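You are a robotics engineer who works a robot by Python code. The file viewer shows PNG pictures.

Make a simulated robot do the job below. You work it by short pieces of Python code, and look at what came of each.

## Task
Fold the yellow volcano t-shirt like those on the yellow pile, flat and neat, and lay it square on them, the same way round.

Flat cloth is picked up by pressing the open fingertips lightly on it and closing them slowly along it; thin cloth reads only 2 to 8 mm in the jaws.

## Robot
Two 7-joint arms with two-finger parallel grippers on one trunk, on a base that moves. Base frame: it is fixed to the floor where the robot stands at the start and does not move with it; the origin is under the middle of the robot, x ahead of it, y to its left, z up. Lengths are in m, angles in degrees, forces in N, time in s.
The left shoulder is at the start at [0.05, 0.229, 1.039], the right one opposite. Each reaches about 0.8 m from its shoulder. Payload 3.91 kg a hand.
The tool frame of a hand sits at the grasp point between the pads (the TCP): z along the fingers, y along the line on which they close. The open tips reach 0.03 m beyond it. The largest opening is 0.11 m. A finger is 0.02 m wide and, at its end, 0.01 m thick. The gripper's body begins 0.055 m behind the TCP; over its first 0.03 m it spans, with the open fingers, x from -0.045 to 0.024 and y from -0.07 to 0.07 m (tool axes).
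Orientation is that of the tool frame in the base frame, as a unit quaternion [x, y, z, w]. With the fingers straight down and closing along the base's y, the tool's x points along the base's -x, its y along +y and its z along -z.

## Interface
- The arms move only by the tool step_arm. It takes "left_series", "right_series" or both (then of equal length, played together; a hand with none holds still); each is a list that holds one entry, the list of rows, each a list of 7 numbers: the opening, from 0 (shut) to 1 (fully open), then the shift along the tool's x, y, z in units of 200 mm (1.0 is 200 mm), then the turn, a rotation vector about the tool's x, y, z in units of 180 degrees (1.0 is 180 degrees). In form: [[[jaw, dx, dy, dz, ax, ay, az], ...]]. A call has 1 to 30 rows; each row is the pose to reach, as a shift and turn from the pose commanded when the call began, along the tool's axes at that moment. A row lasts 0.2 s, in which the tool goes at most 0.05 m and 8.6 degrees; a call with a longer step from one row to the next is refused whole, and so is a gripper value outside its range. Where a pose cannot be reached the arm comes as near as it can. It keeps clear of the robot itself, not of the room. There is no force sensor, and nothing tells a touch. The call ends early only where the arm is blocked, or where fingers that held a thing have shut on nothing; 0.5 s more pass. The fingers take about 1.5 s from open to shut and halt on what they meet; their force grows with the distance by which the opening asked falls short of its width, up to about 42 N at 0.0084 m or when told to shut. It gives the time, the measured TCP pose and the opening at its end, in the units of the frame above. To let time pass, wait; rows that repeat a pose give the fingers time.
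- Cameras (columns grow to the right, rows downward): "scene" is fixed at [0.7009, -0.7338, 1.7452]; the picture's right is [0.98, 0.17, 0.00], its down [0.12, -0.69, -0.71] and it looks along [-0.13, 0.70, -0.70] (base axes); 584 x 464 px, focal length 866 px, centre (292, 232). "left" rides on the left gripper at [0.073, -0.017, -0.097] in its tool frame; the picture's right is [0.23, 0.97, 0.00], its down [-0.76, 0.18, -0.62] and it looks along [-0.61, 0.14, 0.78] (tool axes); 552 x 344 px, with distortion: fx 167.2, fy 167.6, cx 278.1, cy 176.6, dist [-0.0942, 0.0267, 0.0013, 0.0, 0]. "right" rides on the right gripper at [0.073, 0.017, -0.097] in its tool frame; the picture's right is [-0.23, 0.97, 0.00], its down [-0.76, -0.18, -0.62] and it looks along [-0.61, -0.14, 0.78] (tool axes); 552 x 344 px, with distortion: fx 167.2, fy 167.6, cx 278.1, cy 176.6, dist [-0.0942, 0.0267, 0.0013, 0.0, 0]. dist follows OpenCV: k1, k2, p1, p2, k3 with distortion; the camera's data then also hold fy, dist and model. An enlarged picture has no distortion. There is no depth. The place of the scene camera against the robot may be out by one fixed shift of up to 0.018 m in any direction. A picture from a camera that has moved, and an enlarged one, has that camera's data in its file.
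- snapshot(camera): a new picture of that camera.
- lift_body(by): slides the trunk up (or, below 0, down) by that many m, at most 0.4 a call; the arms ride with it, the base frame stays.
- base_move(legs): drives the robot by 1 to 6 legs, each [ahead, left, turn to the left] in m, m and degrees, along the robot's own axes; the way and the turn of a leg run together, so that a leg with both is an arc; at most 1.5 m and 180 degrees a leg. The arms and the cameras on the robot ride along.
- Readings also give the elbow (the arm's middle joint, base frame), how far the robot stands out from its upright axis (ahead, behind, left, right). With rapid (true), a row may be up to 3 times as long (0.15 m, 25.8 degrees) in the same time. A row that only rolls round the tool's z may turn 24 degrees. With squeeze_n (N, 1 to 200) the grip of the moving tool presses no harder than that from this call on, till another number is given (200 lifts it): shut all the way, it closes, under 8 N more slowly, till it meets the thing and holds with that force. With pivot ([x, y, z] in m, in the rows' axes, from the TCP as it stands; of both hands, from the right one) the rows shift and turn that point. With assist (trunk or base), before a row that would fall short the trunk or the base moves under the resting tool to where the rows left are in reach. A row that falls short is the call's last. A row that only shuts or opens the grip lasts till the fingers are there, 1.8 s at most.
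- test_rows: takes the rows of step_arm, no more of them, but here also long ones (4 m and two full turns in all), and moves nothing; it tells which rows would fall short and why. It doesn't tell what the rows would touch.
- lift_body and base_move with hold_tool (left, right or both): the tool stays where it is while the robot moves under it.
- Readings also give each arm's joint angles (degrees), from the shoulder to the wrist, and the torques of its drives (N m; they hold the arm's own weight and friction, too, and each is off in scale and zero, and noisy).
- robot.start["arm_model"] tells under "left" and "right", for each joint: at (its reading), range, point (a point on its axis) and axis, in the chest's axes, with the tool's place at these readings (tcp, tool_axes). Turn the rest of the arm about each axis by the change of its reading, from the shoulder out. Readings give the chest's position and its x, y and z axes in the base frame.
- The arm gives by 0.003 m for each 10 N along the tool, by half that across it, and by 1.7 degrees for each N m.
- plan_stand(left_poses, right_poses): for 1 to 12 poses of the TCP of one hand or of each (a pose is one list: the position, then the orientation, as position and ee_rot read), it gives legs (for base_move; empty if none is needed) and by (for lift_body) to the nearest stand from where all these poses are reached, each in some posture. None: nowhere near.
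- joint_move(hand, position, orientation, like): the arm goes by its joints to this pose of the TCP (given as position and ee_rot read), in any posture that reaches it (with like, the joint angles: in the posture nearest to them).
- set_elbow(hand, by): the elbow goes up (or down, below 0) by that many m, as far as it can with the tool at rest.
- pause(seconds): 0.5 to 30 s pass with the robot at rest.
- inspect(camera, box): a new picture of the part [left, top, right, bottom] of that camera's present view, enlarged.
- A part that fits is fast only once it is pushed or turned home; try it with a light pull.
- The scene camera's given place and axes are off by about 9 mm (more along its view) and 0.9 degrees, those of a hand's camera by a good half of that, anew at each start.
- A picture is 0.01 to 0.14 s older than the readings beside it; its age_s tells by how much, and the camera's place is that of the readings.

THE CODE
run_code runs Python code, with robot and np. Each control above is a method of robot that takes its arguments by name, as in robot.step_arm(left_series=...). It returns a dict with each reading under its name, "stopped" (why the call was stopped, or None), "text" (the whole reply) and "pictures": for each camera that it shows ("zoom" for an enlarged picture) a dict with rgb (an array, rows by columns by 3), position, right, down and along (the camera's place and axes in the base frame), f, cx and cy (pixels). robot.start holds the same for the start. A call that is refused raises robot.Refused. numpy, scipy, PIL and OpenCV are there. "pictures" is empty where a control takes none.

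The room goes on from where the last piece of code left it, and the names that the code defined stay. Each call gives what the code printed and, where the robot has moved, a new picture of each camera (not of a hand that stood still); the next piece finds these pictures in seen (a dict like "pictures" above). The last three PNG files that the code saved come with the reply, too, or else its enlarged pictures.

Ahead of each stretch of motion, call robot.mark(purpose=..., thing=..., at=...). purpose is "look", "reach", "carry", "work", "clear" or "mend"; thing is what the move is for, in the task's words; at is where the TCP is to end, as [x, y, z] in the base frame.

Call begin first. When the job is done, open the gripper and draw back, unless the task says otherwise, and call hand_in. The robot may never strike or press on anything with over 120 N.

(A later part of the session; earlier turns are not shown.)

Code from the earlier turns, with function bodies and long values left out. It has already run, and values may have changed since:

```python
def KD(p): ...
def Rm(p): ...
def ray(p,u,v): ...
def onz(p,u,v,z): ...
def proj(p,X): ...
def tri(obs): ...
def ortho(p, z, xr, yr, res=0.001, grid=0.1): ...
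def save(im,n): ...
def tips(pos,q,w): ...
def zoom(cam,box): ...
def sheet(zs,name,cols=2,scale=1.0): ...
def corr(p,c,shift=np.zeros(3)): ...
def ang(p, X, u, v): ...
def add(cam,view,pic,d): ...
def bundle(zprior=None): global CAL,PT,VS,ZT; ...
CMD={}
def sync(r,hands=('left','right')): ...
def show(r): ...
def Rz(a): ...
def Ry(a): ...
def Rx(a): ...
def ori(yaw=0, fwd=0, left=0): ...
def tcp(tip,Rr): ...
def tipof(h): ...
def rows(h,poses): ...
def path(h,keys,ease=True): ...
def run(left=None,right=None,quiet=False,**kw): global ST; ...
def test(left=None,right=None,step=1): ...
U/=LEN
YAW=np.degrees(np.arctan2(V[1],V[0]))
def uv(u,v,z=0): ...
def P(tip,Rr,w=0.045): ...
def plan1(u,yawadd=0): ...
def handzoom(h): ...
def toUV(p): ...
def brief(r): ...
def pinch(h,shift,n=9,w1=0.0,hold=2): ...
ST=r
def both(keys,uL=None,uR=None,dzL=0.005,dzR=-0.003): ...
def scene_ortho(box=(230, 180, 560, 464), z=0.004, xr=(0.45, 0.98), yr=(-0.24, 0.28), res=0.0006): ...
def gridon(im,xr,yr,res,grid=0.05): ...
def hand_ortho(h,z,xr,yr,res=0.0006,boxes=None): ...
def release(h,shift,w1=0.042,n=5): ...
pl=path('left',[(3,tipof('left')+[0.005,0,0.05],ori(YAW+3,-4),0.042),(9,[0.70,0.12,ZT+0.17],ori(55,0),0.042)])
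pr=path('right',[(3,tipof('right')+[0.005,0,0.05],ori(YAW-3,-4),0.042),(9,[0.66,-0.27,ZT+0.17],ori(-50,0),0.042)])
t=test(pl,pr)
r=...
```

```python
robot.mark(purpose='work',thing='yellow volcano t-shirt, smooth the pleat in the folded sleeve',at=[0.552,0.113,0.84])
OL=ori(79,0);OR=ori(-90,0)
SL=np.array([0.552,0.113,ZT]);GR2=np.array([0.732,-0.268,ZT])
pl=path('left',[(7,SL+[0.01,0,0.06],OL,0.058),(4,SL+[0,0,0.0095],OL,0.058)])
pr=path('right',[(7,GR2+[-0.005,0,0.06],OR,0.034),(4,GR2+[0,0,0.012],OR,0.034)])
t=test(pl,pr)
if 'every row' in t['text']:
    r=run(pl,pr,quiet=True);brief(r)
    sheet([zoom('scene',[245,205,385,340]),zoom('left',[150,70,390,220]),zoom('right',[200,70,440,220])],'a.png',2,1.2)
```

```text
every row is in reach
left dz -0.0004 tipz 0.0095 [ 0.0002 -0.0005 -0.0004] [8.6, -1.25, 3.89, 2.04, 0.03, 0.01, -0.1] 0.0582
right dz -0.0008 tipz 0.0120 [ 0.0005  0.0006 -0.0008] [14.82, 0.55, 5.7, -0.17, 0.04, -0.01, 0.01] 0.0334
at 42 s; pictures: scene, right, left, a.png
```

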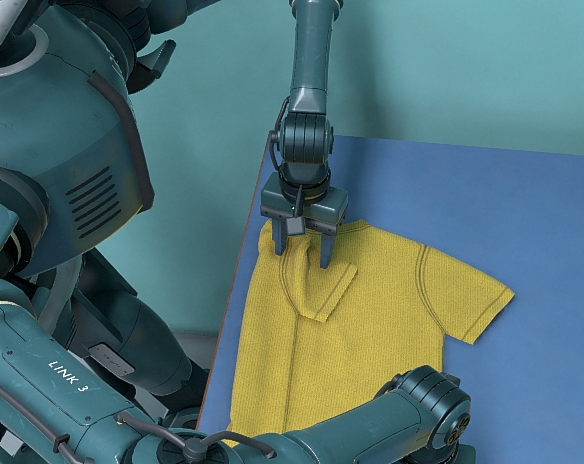

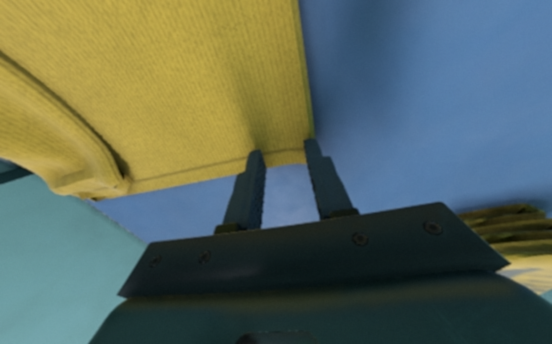

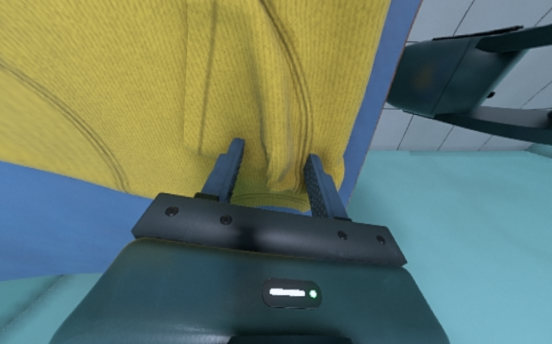

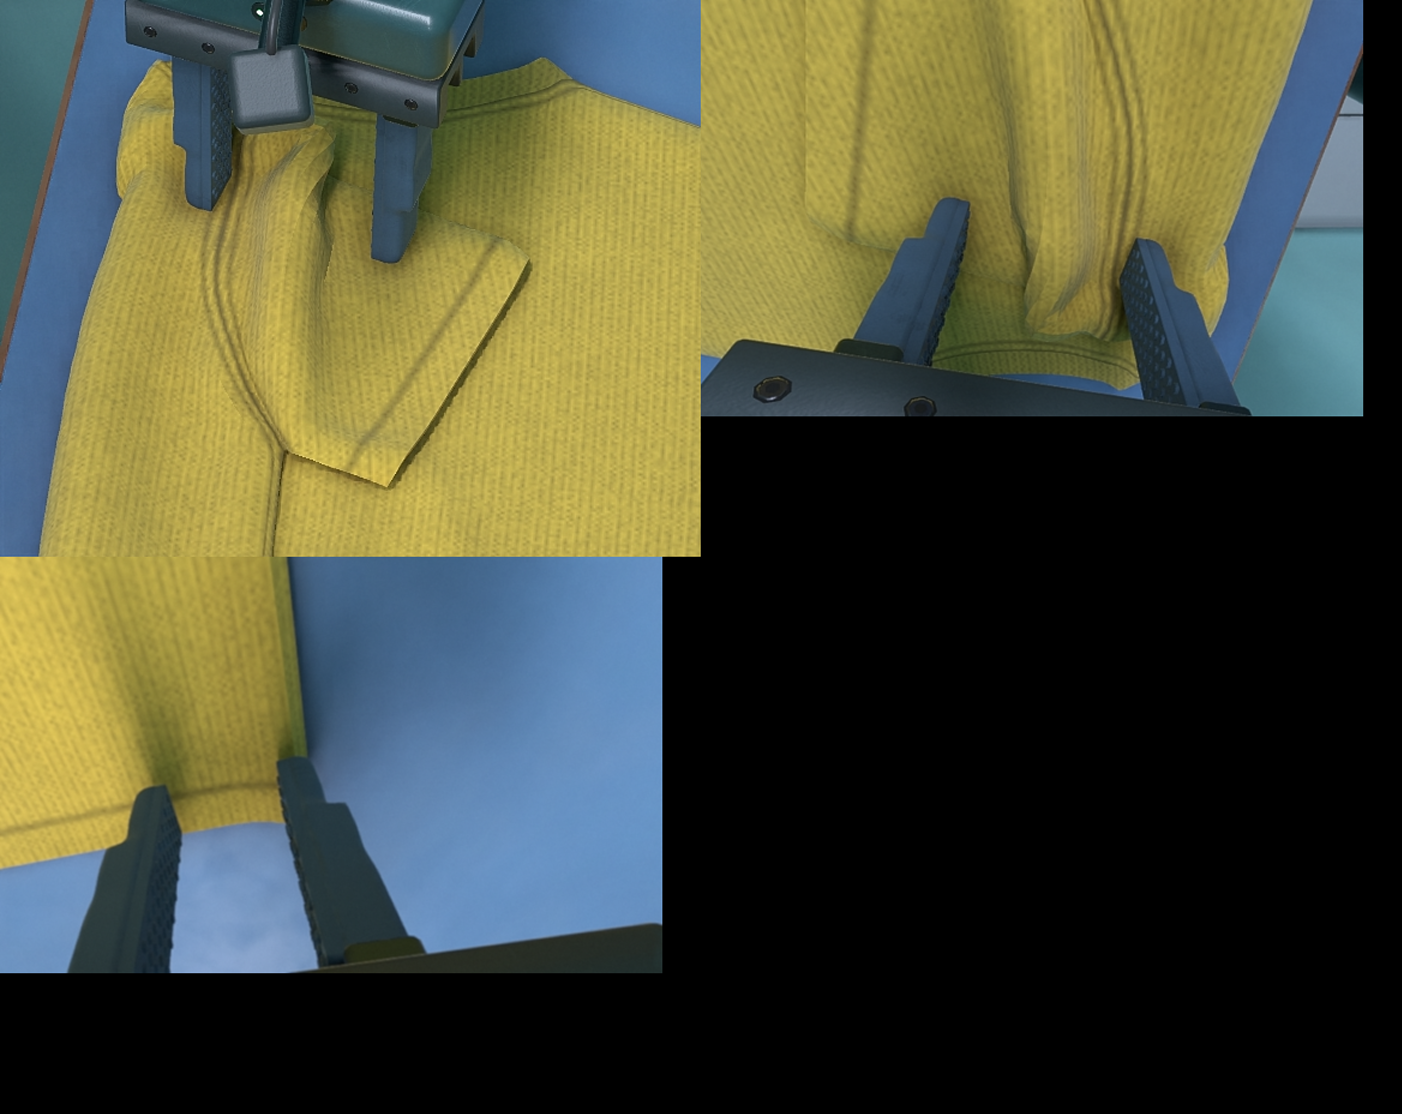

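```python
r=run(path('left',[(2,SL+[0,0,0.005],OL,0.058)]),path('right',[(2,GR2+[-0.002,0,0.003],OR,0.034)]),quiet=True);brief(r)
sheet([zoom('left',[150,70,390,220]),zoom('right',[200,70,440,220])],'a.png',2,1.2)
```

```text
left dz 0.0020 tipz 0.0050 [ 0.0004 -0.0006  0.002 ] [7.56, -0.77, 2.62, 1.76, -0.11, -0.16, -0.09] 0.0582
right dz 0.0003 tipz 0.0030 [ 0.0011 -0.0001  0.0003] [13.81, 0.03, 5.34, 0.07, -0.05, -0.12, 0.01] 0.0334
at 43 s; pictures: scene, right, a.png
```

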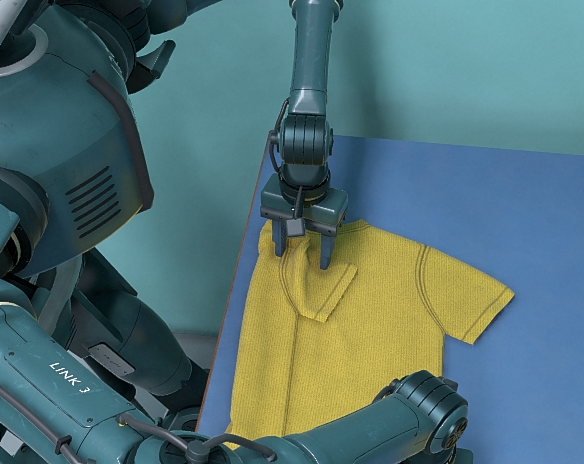

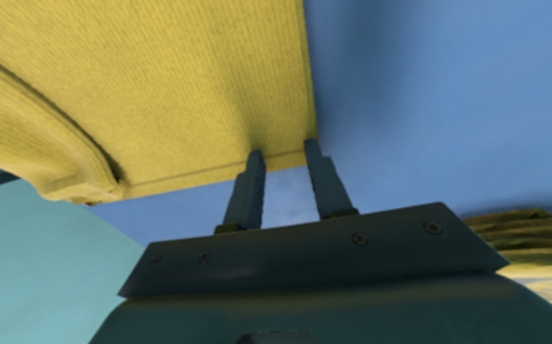

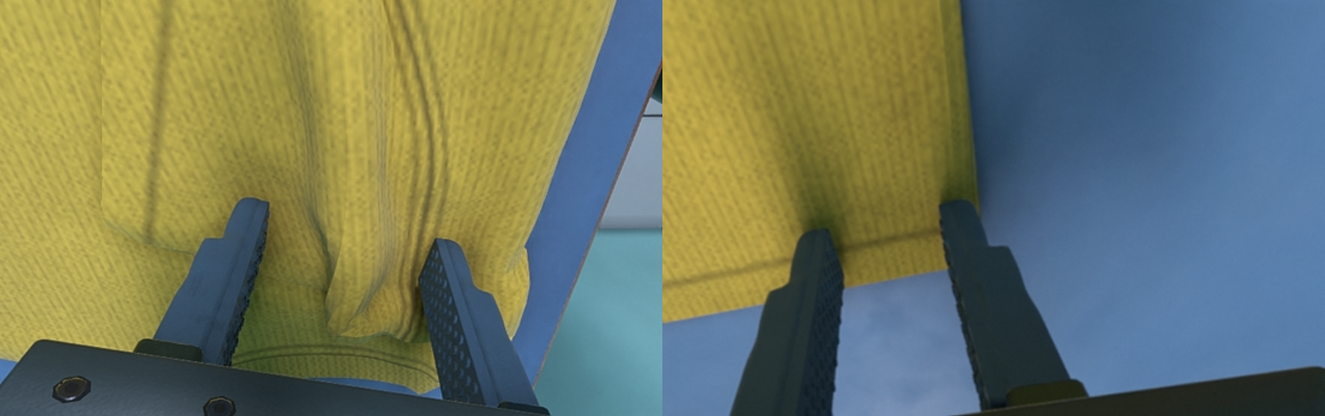

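```python
d=np.array([0.982,-0.191,0])
pl=[(tcp(SL+[0,0,0.005]+d*0.017*i/5,OL),OL,(0.058+0.034*i/5)/0.11) for i in range(1,6)]
r=run(pl,path('right',[(3,GR2+[-0.002,0,-0.0005],OR,0.034)]),quiet=True);brief(r)
sheet([zoom('scene',[245,205,385,340]),zoom('left',[150,70,390,220])],'a.png',2,1.2)
```

```text
left dz 0.0023 tipz 0.0050 [-0.0006 -0.0008  0.0023] [8.04, -1.21, 3.36, 1.15, -0.26, -0.11, -0.13] 0.0915
right dz 0.0010 tipz -0.0005 [0.0008 0.0002 0.001 ] [13.34, 0.02, 4.74, 0.0, 0.1, -0.03, -0.03] 0.0334
at 44 s; pictures: scene, right, left, a.png
```

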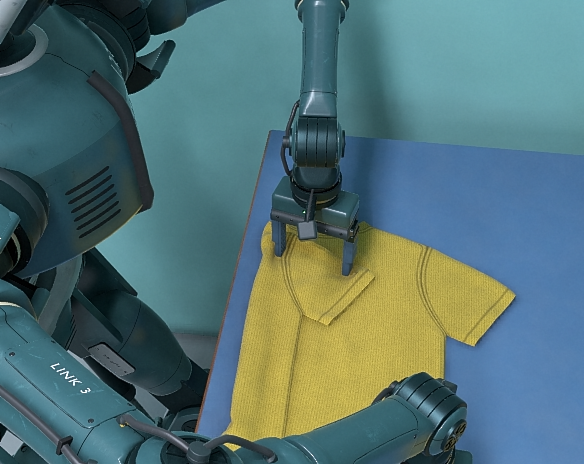

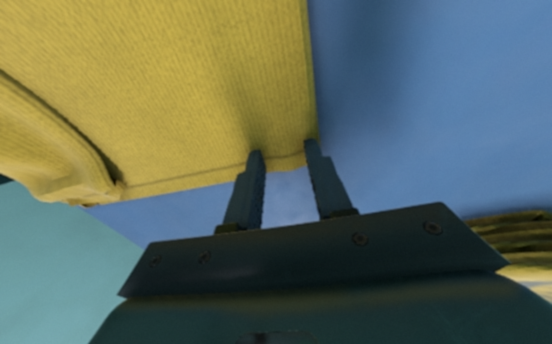

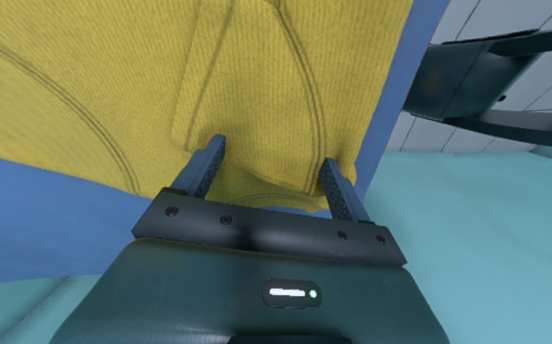

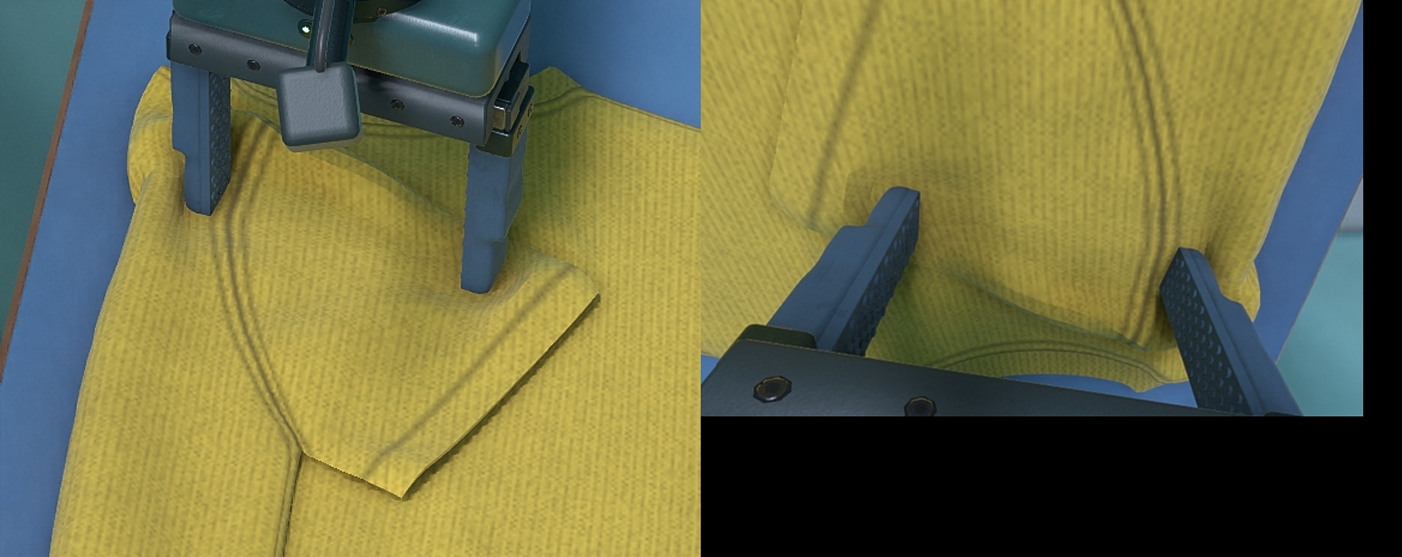

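```python
robot.mark(purpose='reach',thing='yellow volcano t-shirt, far sleeve tip',at=[0.815,0.087,0.835])
OL=ori(90,0);GL2=np.array([0.815,0.088,ZT])
pl=path('left',[(2,tipof('left')+[0.005,0,0.035],ori(80,0),0.085),(5,GL2+[-0.09,0.005,0.07],ori(87,0),0.05),(3,GL2+[-0.008,0,0.035],OL,0.036),(3,GL2+[0,0,0.004],OL,0.036)])
t=test(pl)
if 'every row' in t['text']:
    r=run(pl,path('right',[(3,GR2+[-0.002,0,-0.003],OR,0.034)]),quiet=True);brief(r)
    save(scene_ortho(xr=(0.43,0.9)),'o.png')
    sheet([zoom('left',[150,70,390,220]),zoom('right',[200,70,440,220])],'a.png',2,1.2)
```

```text
every row is in reach
left dz 0.0032 tipz 0.0040 [0.0002 0.0003 0.0032] [12.87, -1.31, 3.48, -0.15, -0.05, -0.22, -0.12] 0.0362
right dz 0.0031 tipz -0.0030 [0.0008 0.0002 0.0031] [11.36, -0.45, 4.22, 0.04, 0.04, -0.16, -0.04] 0.0334
at 47 s; pictures: scene, left, o.png, a.png
```

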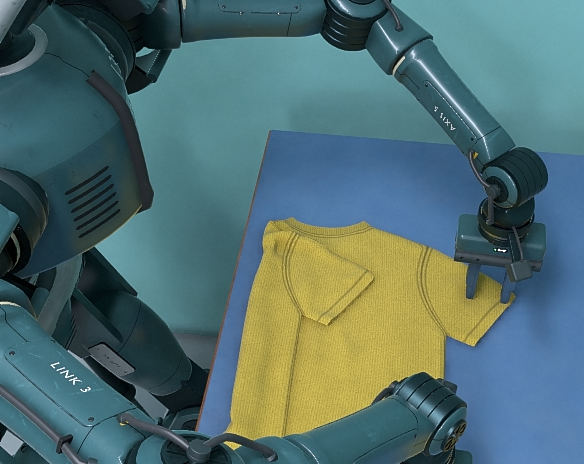

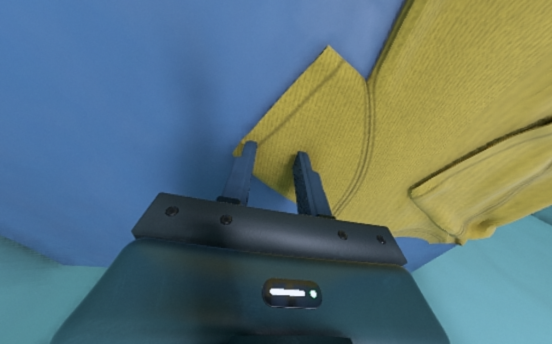

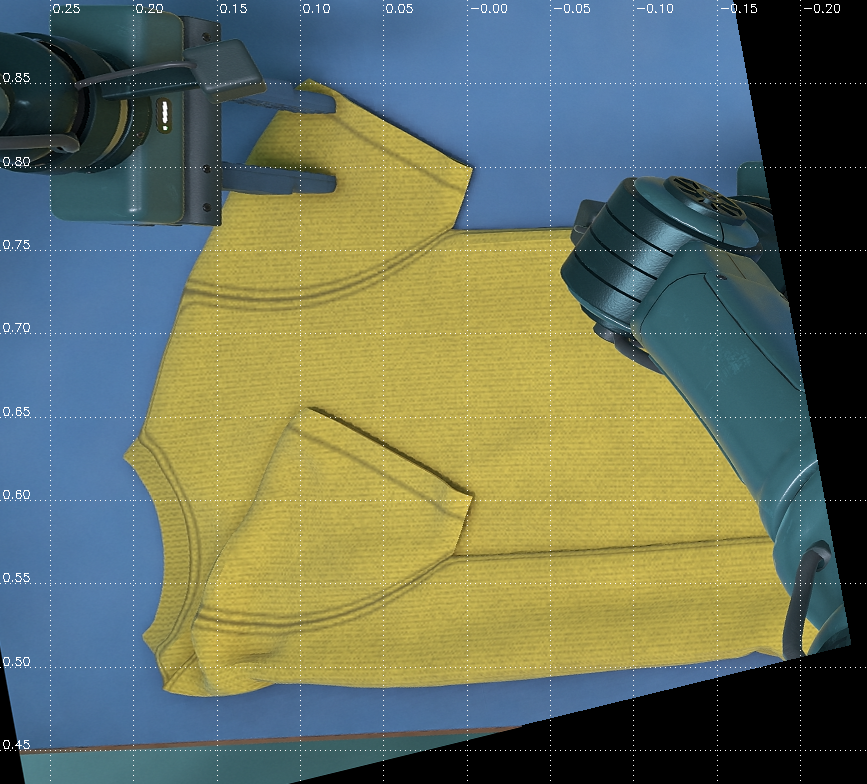

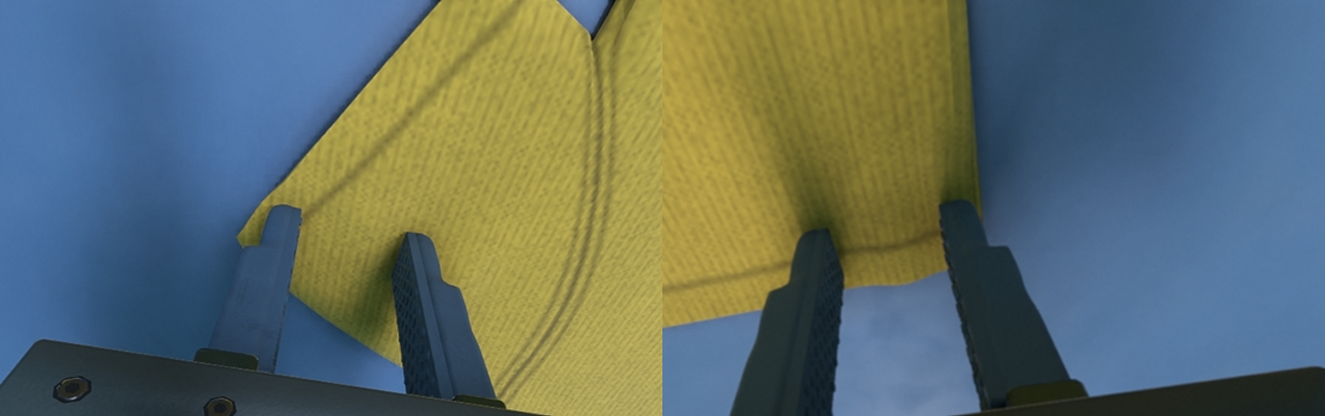

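```python
robot.mark(purpose='work',thing='yellow volcano t-shirt, pinch far sleeve and hem corner',at=[0.82,0.088,0.835])
def pinch(h,shift,n=7,hold=1):
    t0=tipof(h);Rr=CMD[h][1];w0=CMD[h][2]*0.11
    out=[(tcp(t0+np.array(shift)*i/n,Rr),Rr,w0*(1-i/n)/0.11) for i in range(1,n+1)]
    return out+[out[-1]]*hold
r=run(pinch('left',[0.007,0,0]),pinch('right',[0.007,0,0]),quiet=True);brief(r);print(r['time'])
sheet([zoom('left',[150,70,390,220]),zoom('right',[200,70,440,220])],'a.png',2,1.2)
```

```text
left dz 0.0032 tipz 0.0040 [ 0.     -0.0002  0.0032] [13.7, -0.43, 2.94, -0.59, -0.31, -0.22, -0.15] 0.0021
right dz 0.0031 tipz -0.0030 [-0.0005  0.0011  0.0031] [12.06, 0.38, 4.07, -0.62, -0.23, -0.22, -0.09] 0.0019
49.5
at 50 s; pictures: scene, right, left, a.png
```

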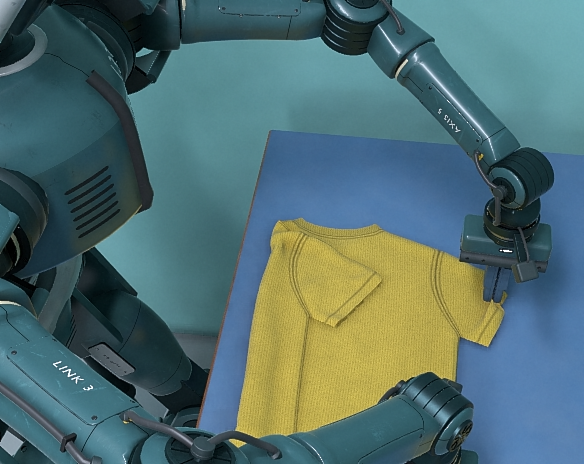

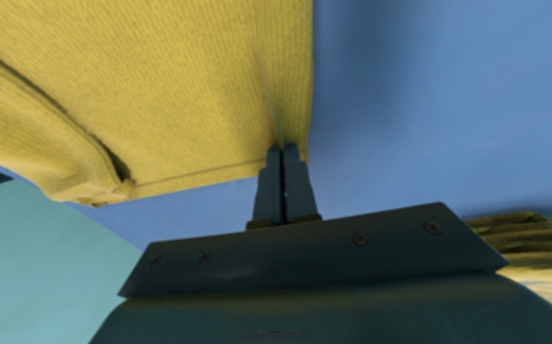

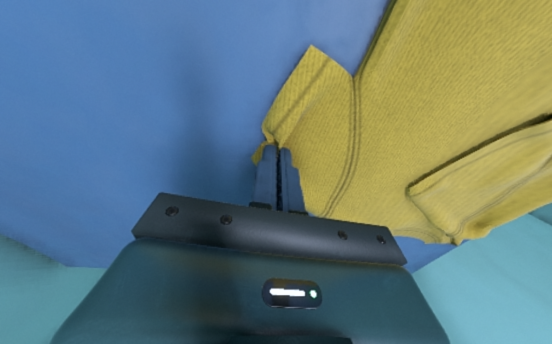

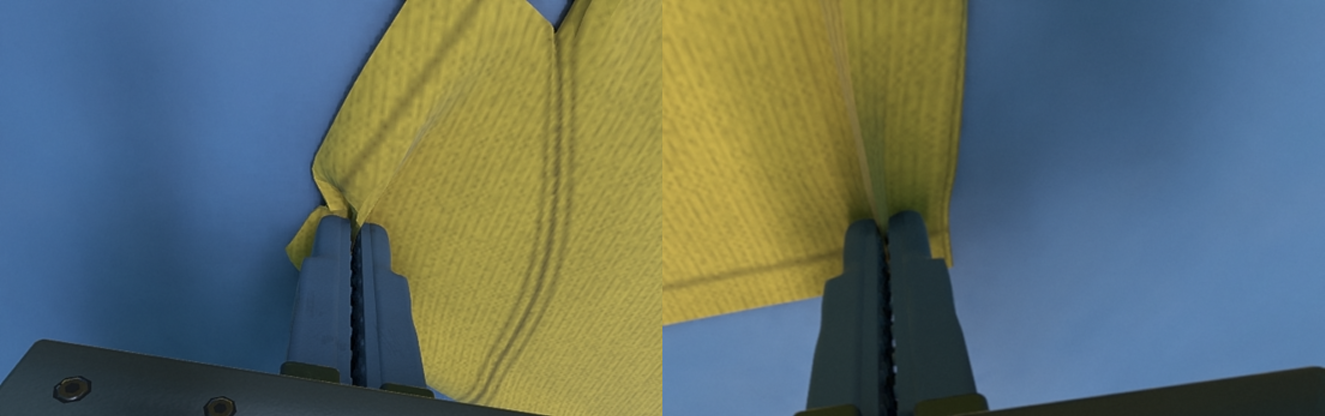

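```python
robot.mark(purpose='work',thing='yellow volcano t-shirt, fold second side over the back',at=[0.60,0.088,0.85])
tl,tr=tipof('left'),tipof('right'); tl[2]=ZT+0.007; tr[2]=ZT
def oL(t): return Ry(-t)*ori(90,0)
def oR(t): return Ry(-t)*ori(-90,0)
pl=path('left',[(4,tl+[0.035,0,0.018],oL(0),0),(4,tl+[0.015,0,0.07],oL(6),0),(5,tl+[-0.07,0,0.115],oL(16),0)])
pr=path('right',[(4,tr+[0.035,0,0.012],oR(0),0),(4,tr+[0.028,0,0.027],oR(6),0),(5,tr+[0.002,0,0.043],oR(16),0)])
t=test(pl,pr)
if 'every row' in t['text']:
    r=run(pl,pr,quiet=True);brief(r)
    save(scene_ortho(xr=(0.43,0.9)),'o.png')
    sheet([zoom('left',[150,30,500,250]),zoom('right',[50,30,400,250])],'a.png',2,1.2)
```

```text
every row is in reach
left dz 0.0000 tipz 0.1220 [ 0.0001 -0.0003  0.    ] [12.36, -1.76, 5.29, -0.27, -0.36, -0.19, -0.17] 0.0021
right dz 0.0001 tipz 0.0430 [0.0008 0.0003 0.0001] [13.19, -0.83, 5.83, -0.35, -0.21, -0.14, -0.09] 0.0019
at 55 s; pictures: scene, right, left, o.png, a.png
```

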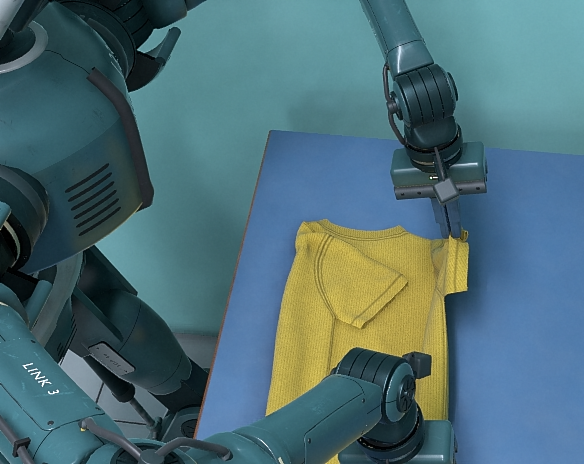

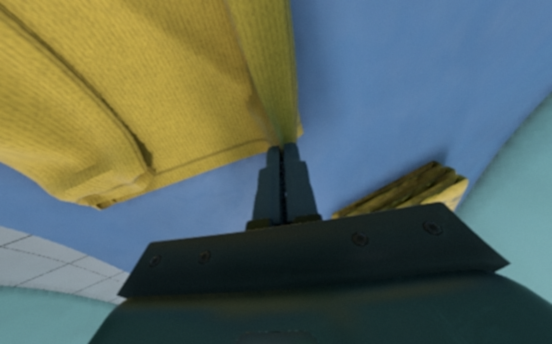

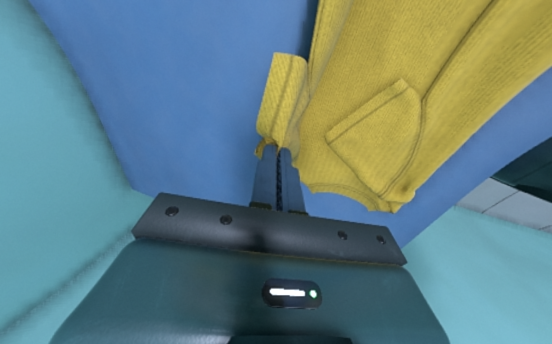

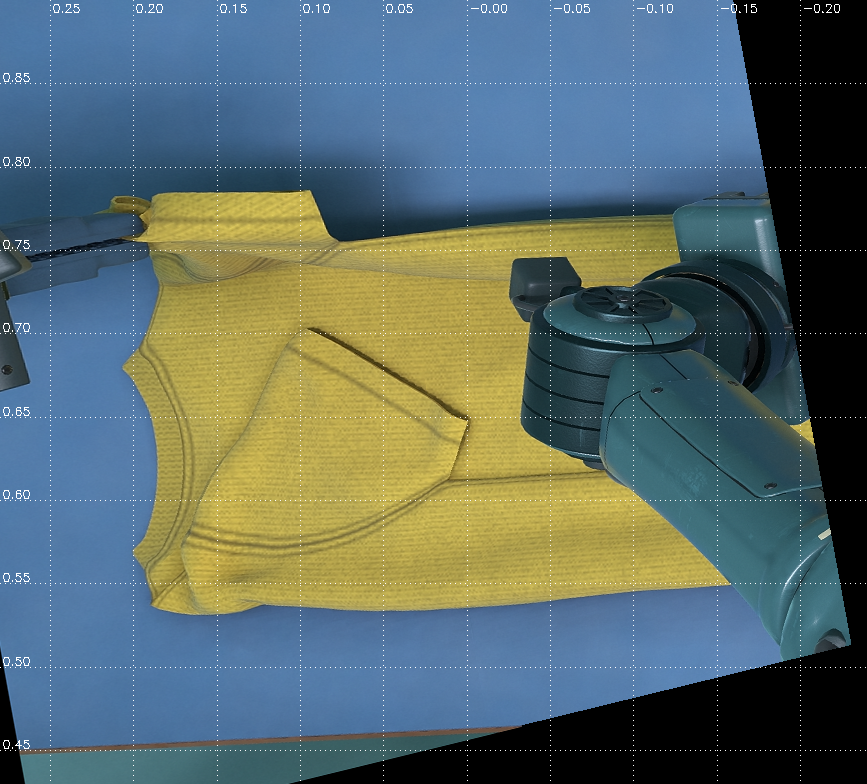

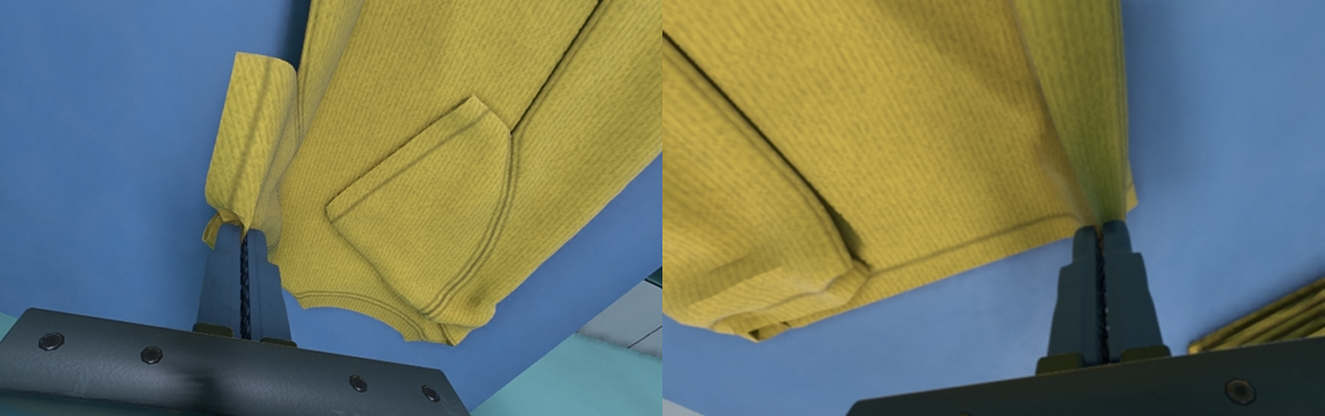

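```python
pl=path('left',[(5,[0.675,0.088,ZT+0.10],oL(26),0),(5,[0.612,0.088,ZT+0.055],oL(33),0),(3,[0.598,0.088,ZT+0.032],oL(35),0)])
pr=path('right',[(5,[0.715,-0.268,ZT+0.038],oR(26),0),(5,[0.696,-0.268,ZT+0.026],oR(35),0),(3,[0.691,-0.268,ZT+0.018],oR(38),0)])
t=test(pl,pr)
if 'every row' in t['text']:
    r=run(pl,pr,quiet=True);brief(r)
    save(scene_ortho(xr=(0.43,0.9)),'o.png')
    sheet([zoom('left',[100,30,450,250]),zoom('right',[100,30,450,250])],'a.png',2,1.2)
```

```text
every row is in reach
left dz -0.0003 tipz 0.0320 [ 0.0007 -0.0003 -0.0003] [8.27, -0.67, 3.1, 2.66, -0.6, 0.39, -0.08] 0.0019
right dz -0.0006 tipz 0.0180 [ 0.0004  0.0008 -0.0006] [11.06, -0.02, 4.42, 2.08, -0.49, 0.09, -0.08] 0.0019
at 58 s; pictures: scene, right, left, o.png, a.png
```

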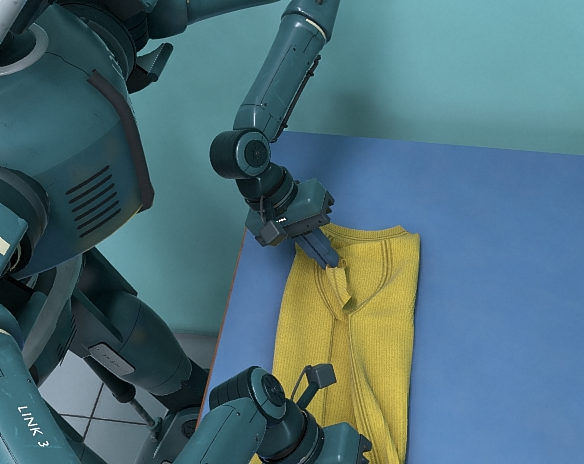

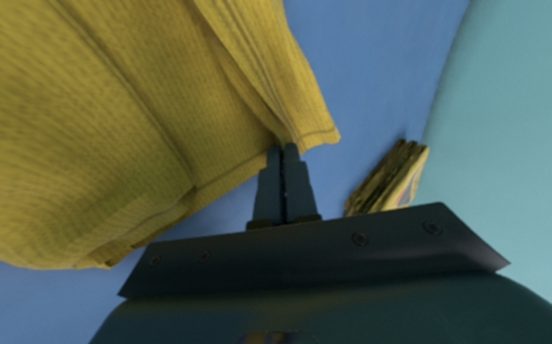

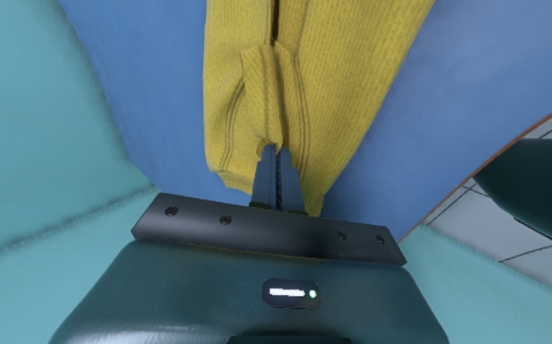

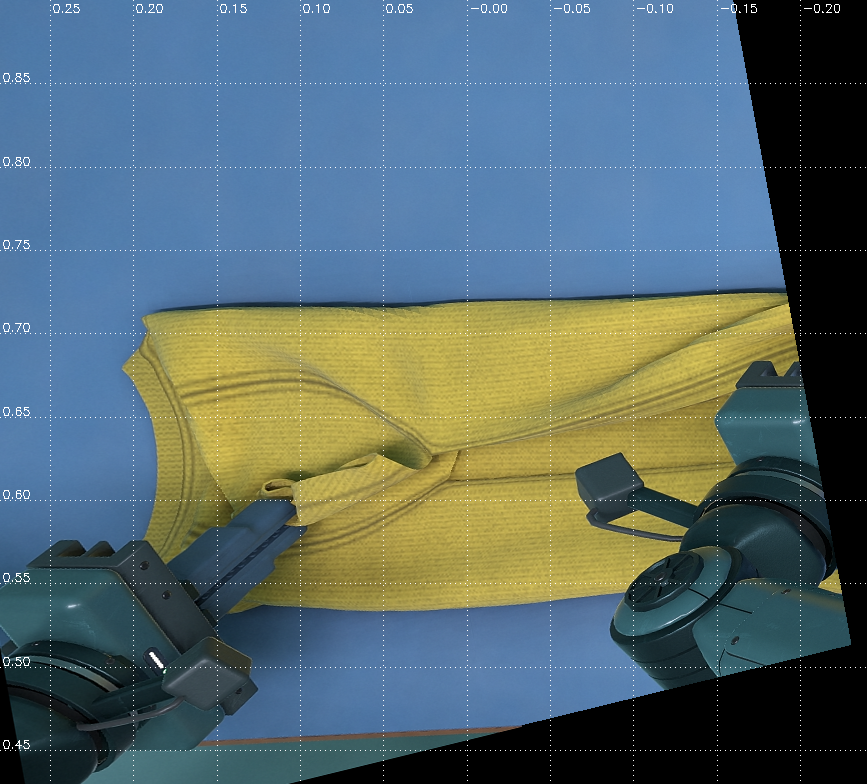

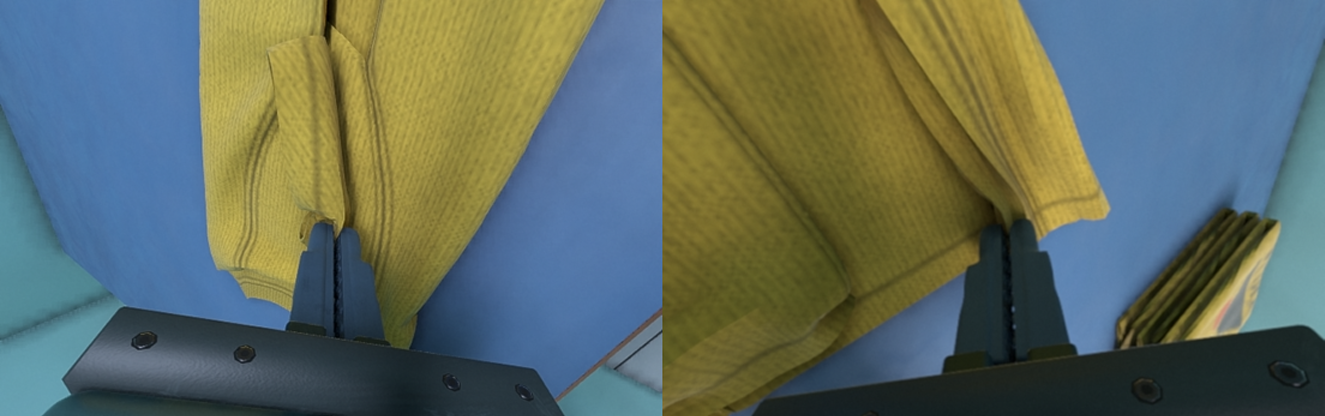

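```python
save(hand_ortho('right',0.012,(0.5,0.8),(-0.33,-0.05),0.0004),'p.png')
sheet([zoom('right',[200,60,370,180]),zoom('scene',[300,330,440,464])],'a.png',2,1.3)
```

```text
at 58 s; pictures: p.png, a.png
```

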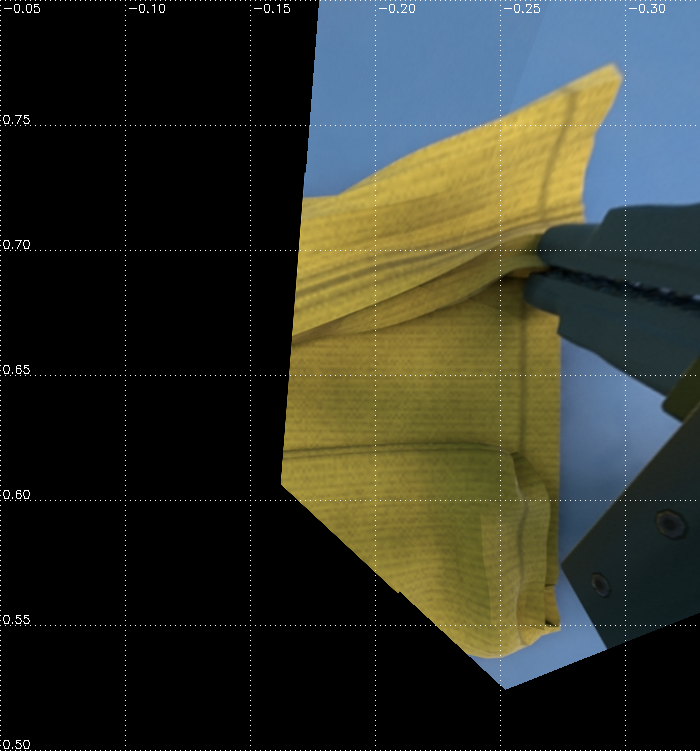

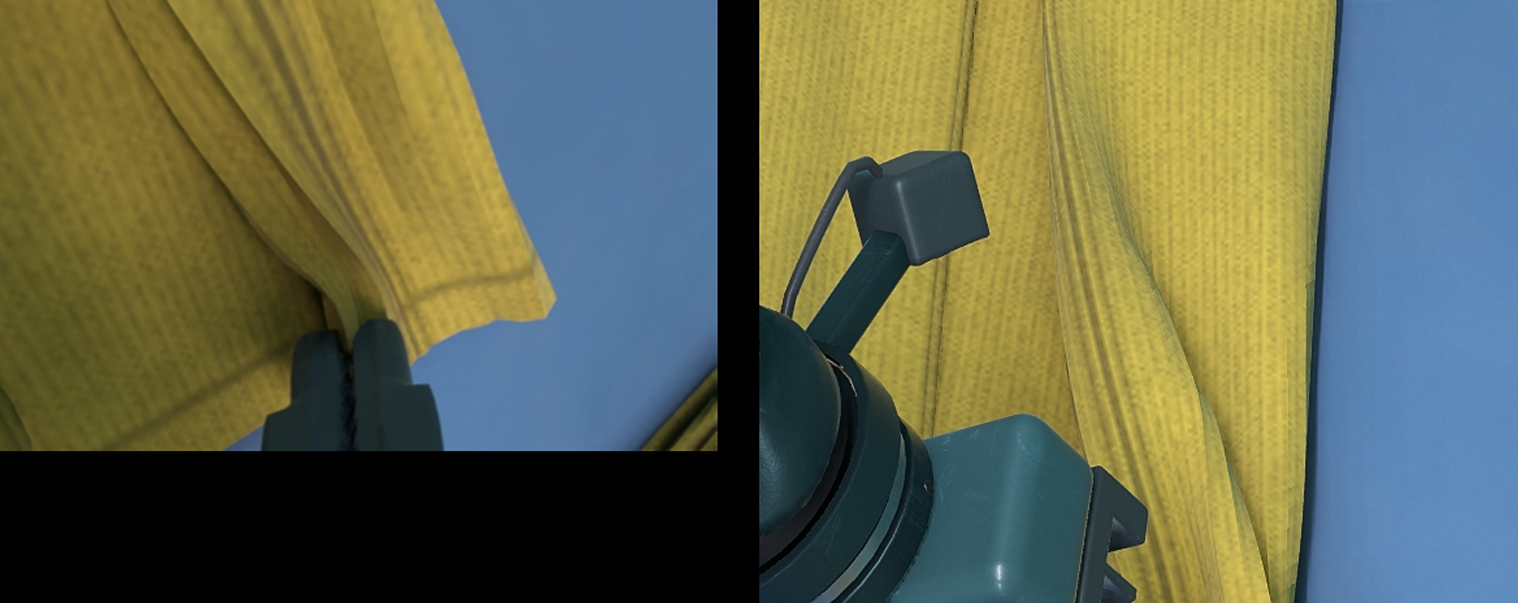

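```python
pl=path('left',[(6,[0.600,0.087,ZT+0.022],oL(35),0)])
pr=path('right',[(3,[0.668,-0.268,ZT+0.022],oR(40),0),(3,[0.648,-0.268,ZT+0.016],oR(40),0)])
t=test(pl,pr)
if 'every row' in t['text']:
    r=run(pl,pr,quiet=True);brief(r)
    save(scene_ortho(xr=(0.48,0.8)),'o.png')
    save(hand_ortho('right',0.012,(0.5,0.8),(-0.33,-0.05),0.0004),'p.png')
    sheet([zoom('left',[200,30,370,180]),zoom('right',[200,60,370,180])],'a.png',2,1.2)
```

```text
right hand would fall short: row 6 (row 6: joint 3, 5 at its end (1 is at the shoulder); short by 0.005 m and 1.0 degrees; another posture of the arm reaches the last pose; with assist the robot looks for a place from which the rows are in reach)
at 58 s; pictures: scene
```

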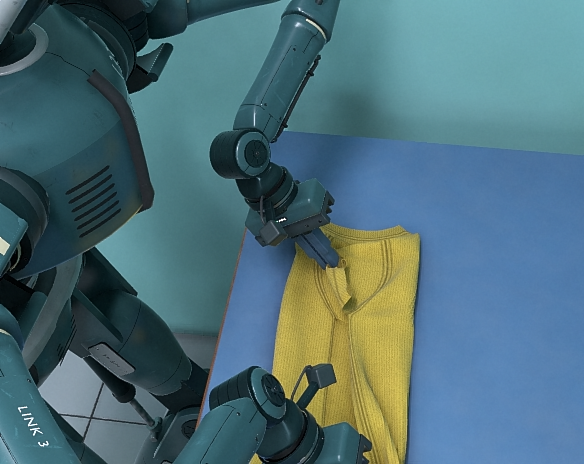

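```python
show(ST)
pr=path('right',[(3,[0.668,-0.268,ZT+0.022],oR(35),0),(3,[0.648,-0.268,ZT+0.016],oR(32),0)])
t=test(pl,pr)
if 'every row' in t['text']:
    r=run(pl,pr)
    save(scene_ortho(xr=(0.48,0.8)),'o.png')
    save(hand_ortho('right',0.012,(0.5,0.8),(-0.33,-0.05),0.0004),'p.png')
    sheet([zoom('left',[200,30,370,180]),zoom('right',[200,60,370,180])],'a.png',2,1.2)
```

```text
t 58.0 stopped None
left [0.5815, 0.0877, 0.8569] cmd [0.5808 0.088  0.8572] q [-0.674, 0.675, -0.212, 0.213] w 0.0019 
   j [87.6, 44.4, -129.5, 142.2, -159.7, 80.5, 25.4] tq [8.27, -0.67, 3.1, 2.66, -0.6, 0.39, -0.08] elbow [0.531, 0.355, 1.1368]
right [0.6729, -0.2672, 0.8417] cmd [ 0.6725 -0.268   0.8423] q [0.671, 0.667, 0.23, 0.228] w 0.0019 
   j [87.6, 47.7, -124.9, 126.5, -157.3, 65.7, 14.8] tq [11.06, -0.02, 4.42, 2.08, -0.49, 0.09, -0.08] elbow [0.5179, -0.527, 1.139]
base [0.2523, -0.079, -0.2] chest [0.2484, -0.0793, 1.1593] out [0.46, 0.3, 0.51, 0.51]
every row is in reach
t 59.9 stopped None
left [0.5827, 0.0872, 0.8472] cmd [0.5828 0.087  0.8472] q [-0.674, 0.675, -0.212, 0.213] w 0.0021 
   j [86.1, 43.8, -129.8, 140.7, -161.0, 79.9, 25.7] tq [7.96, -0.43, 2.91, 3.08, -0.56, 0.24, -0.12] elbow [0.5321, 0.3529, 1.131]
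right [0.633, -0.2672, 0.8414] cmd [ 0.6321 -0.268   0.8421] q [0.68, 0.679, 0.198, 0.194] w 0.0019 
   j [88.7, 49.3, -126.4, 132.1, -152.9, 67.6, 14.6] tq [10.21, -0.41, 4.06, 1.85, -0.4, 0.08, -0.05] elbow [0.5121, -0.5331, 1.143]
base [0.2523, -0.079, -0.2] chest [0.2485, -0.0791, 1.1594] out [0.41, 0.3, 0.5, 0.52]
at 60 s; pictures: scene, right, left, o.png, p.png, a.png
```

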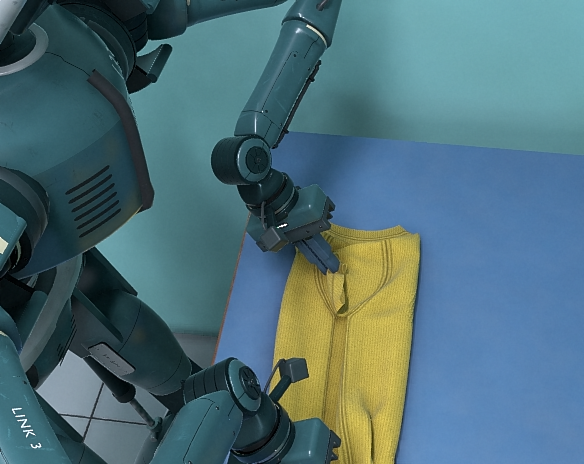

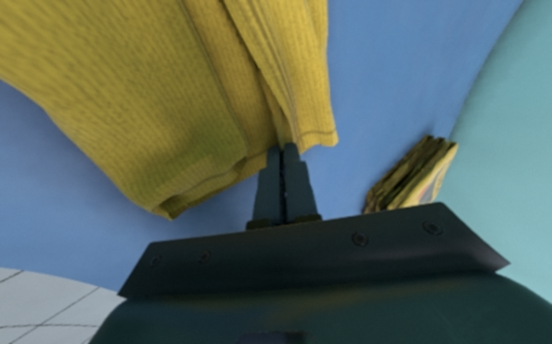

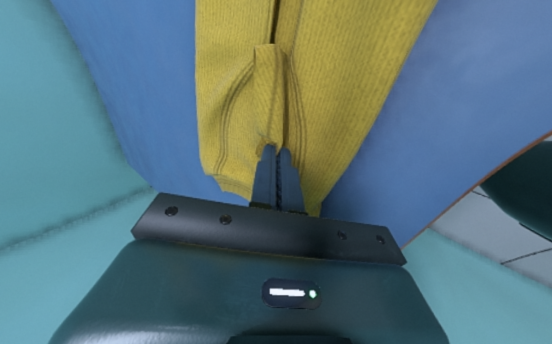

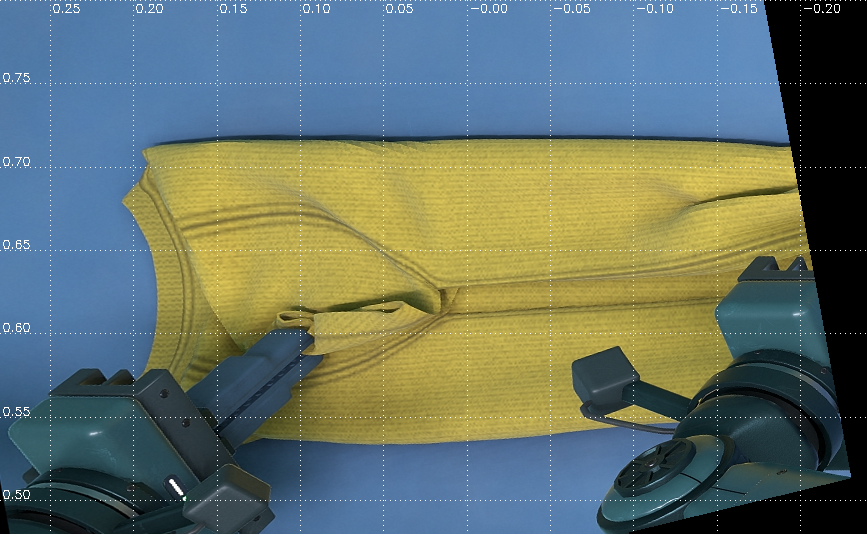

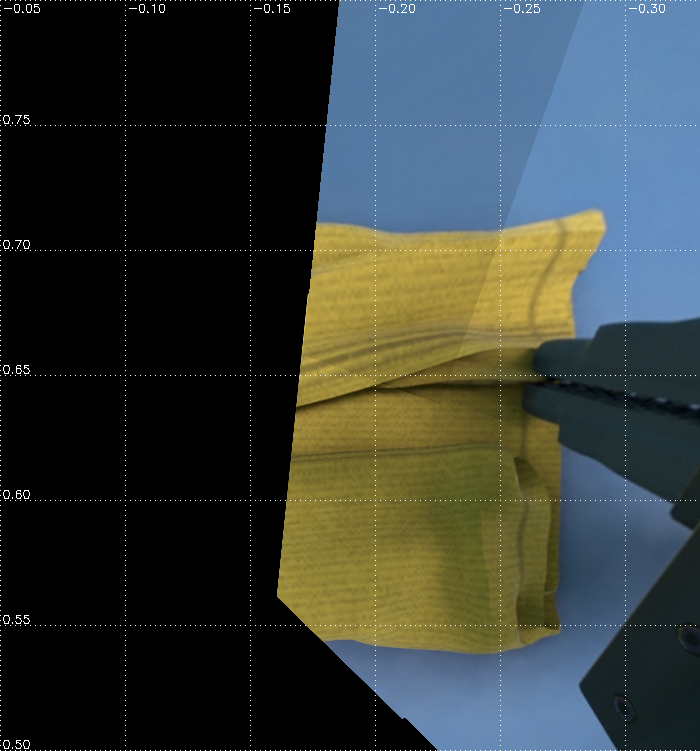

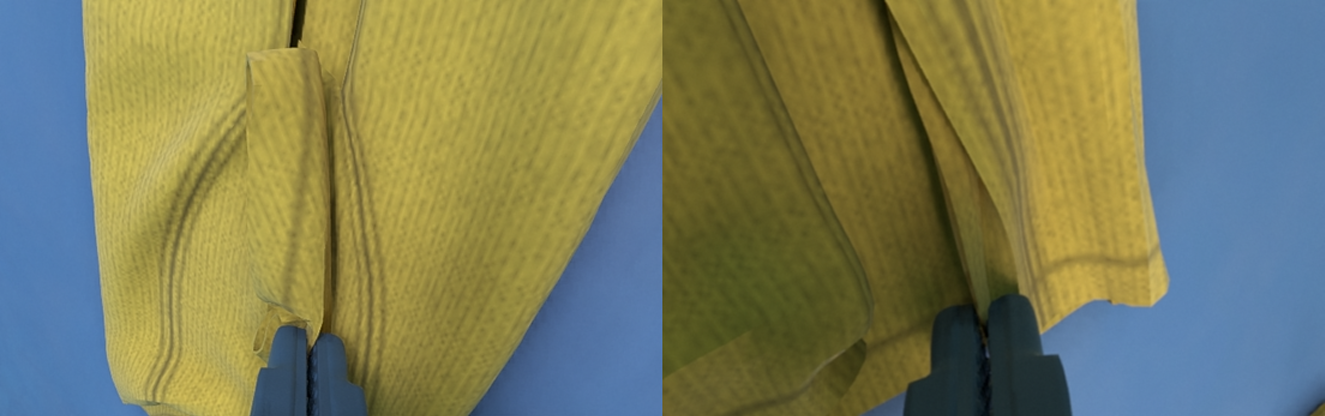

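```python
robot.mark(purpose='clear',thing='yellow volcano t-shirt, second side fold',at=[0.58,0.09,0.95])
pl=path('left',[(3,[0.597,0.087,ZT+0.025],oL(33),0.02),(4,[0.565,0.087,ZT+0.028],oL(15),0.024),(4,[0.56,0.09,ZT+0.11],oL(0),0.03)],ease=False)
pr=path('right',[(3,[0.647,-0.268,ZT+0.02],oR(32),0.022),(4,[0.635,-0.268,ZT+0.05],oR(22),0.026),(4,[0.63,-0.268,ZT+0.12],oR(5),0.03)],ease=False)
t=test(pl,pr)
if 'every row' in t['text']:
    r=run(pl,pr)
    save(scene_ortho(xr=(0.48,0.8)),'o.png')
    save(hand_ortho('right',0.012,(0.5,0.8),(-0.33,-0.05),0.0004),'p.png')
    sheet([zoom('left',[130,0,400,180]),zoom('right',[130,0,400,180])],'a.png',2,1.2)
```

```text
every row is in reach
t 63.1 stopped None
left [0.5603, 0.0894, 0.9411] cmd [0.56   0.09   0.9406] q [0.708, -0.707, 0.003, -0.001] w 0.0304 
   j [107.5, 49.6, -115.6, 135.4, -90.9, 73.3, -6.4] tq [8.43, -1.9, 3.57, 0.6, -0.12, -0.07, -0.06] elbow [0.5071, 0.374, 1.216]
right [0.6282, -0.2676, 0.9505] cmd [ 0.6274 -0.268   0.9505] q [0.707, 0.706, 0.033, 0.033] w 0.0291 
   j [109.3, 50.1, -116.3, 125.3, -91.6, 72.3, -16.6] tq [10.22, -1.67, 5.37, -0.08, -0.11, -0.19, 0.02] elbow [0.501, -0.535, 1.222]
base [0.2523, -0.079, -0.2] chest [0.2486, -0.0796, 1.1601] out [0.43, 0.3, 0.52, 0.52]
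at 63 s; pictures: scene, right, left, o.png, p.png, a.png
```

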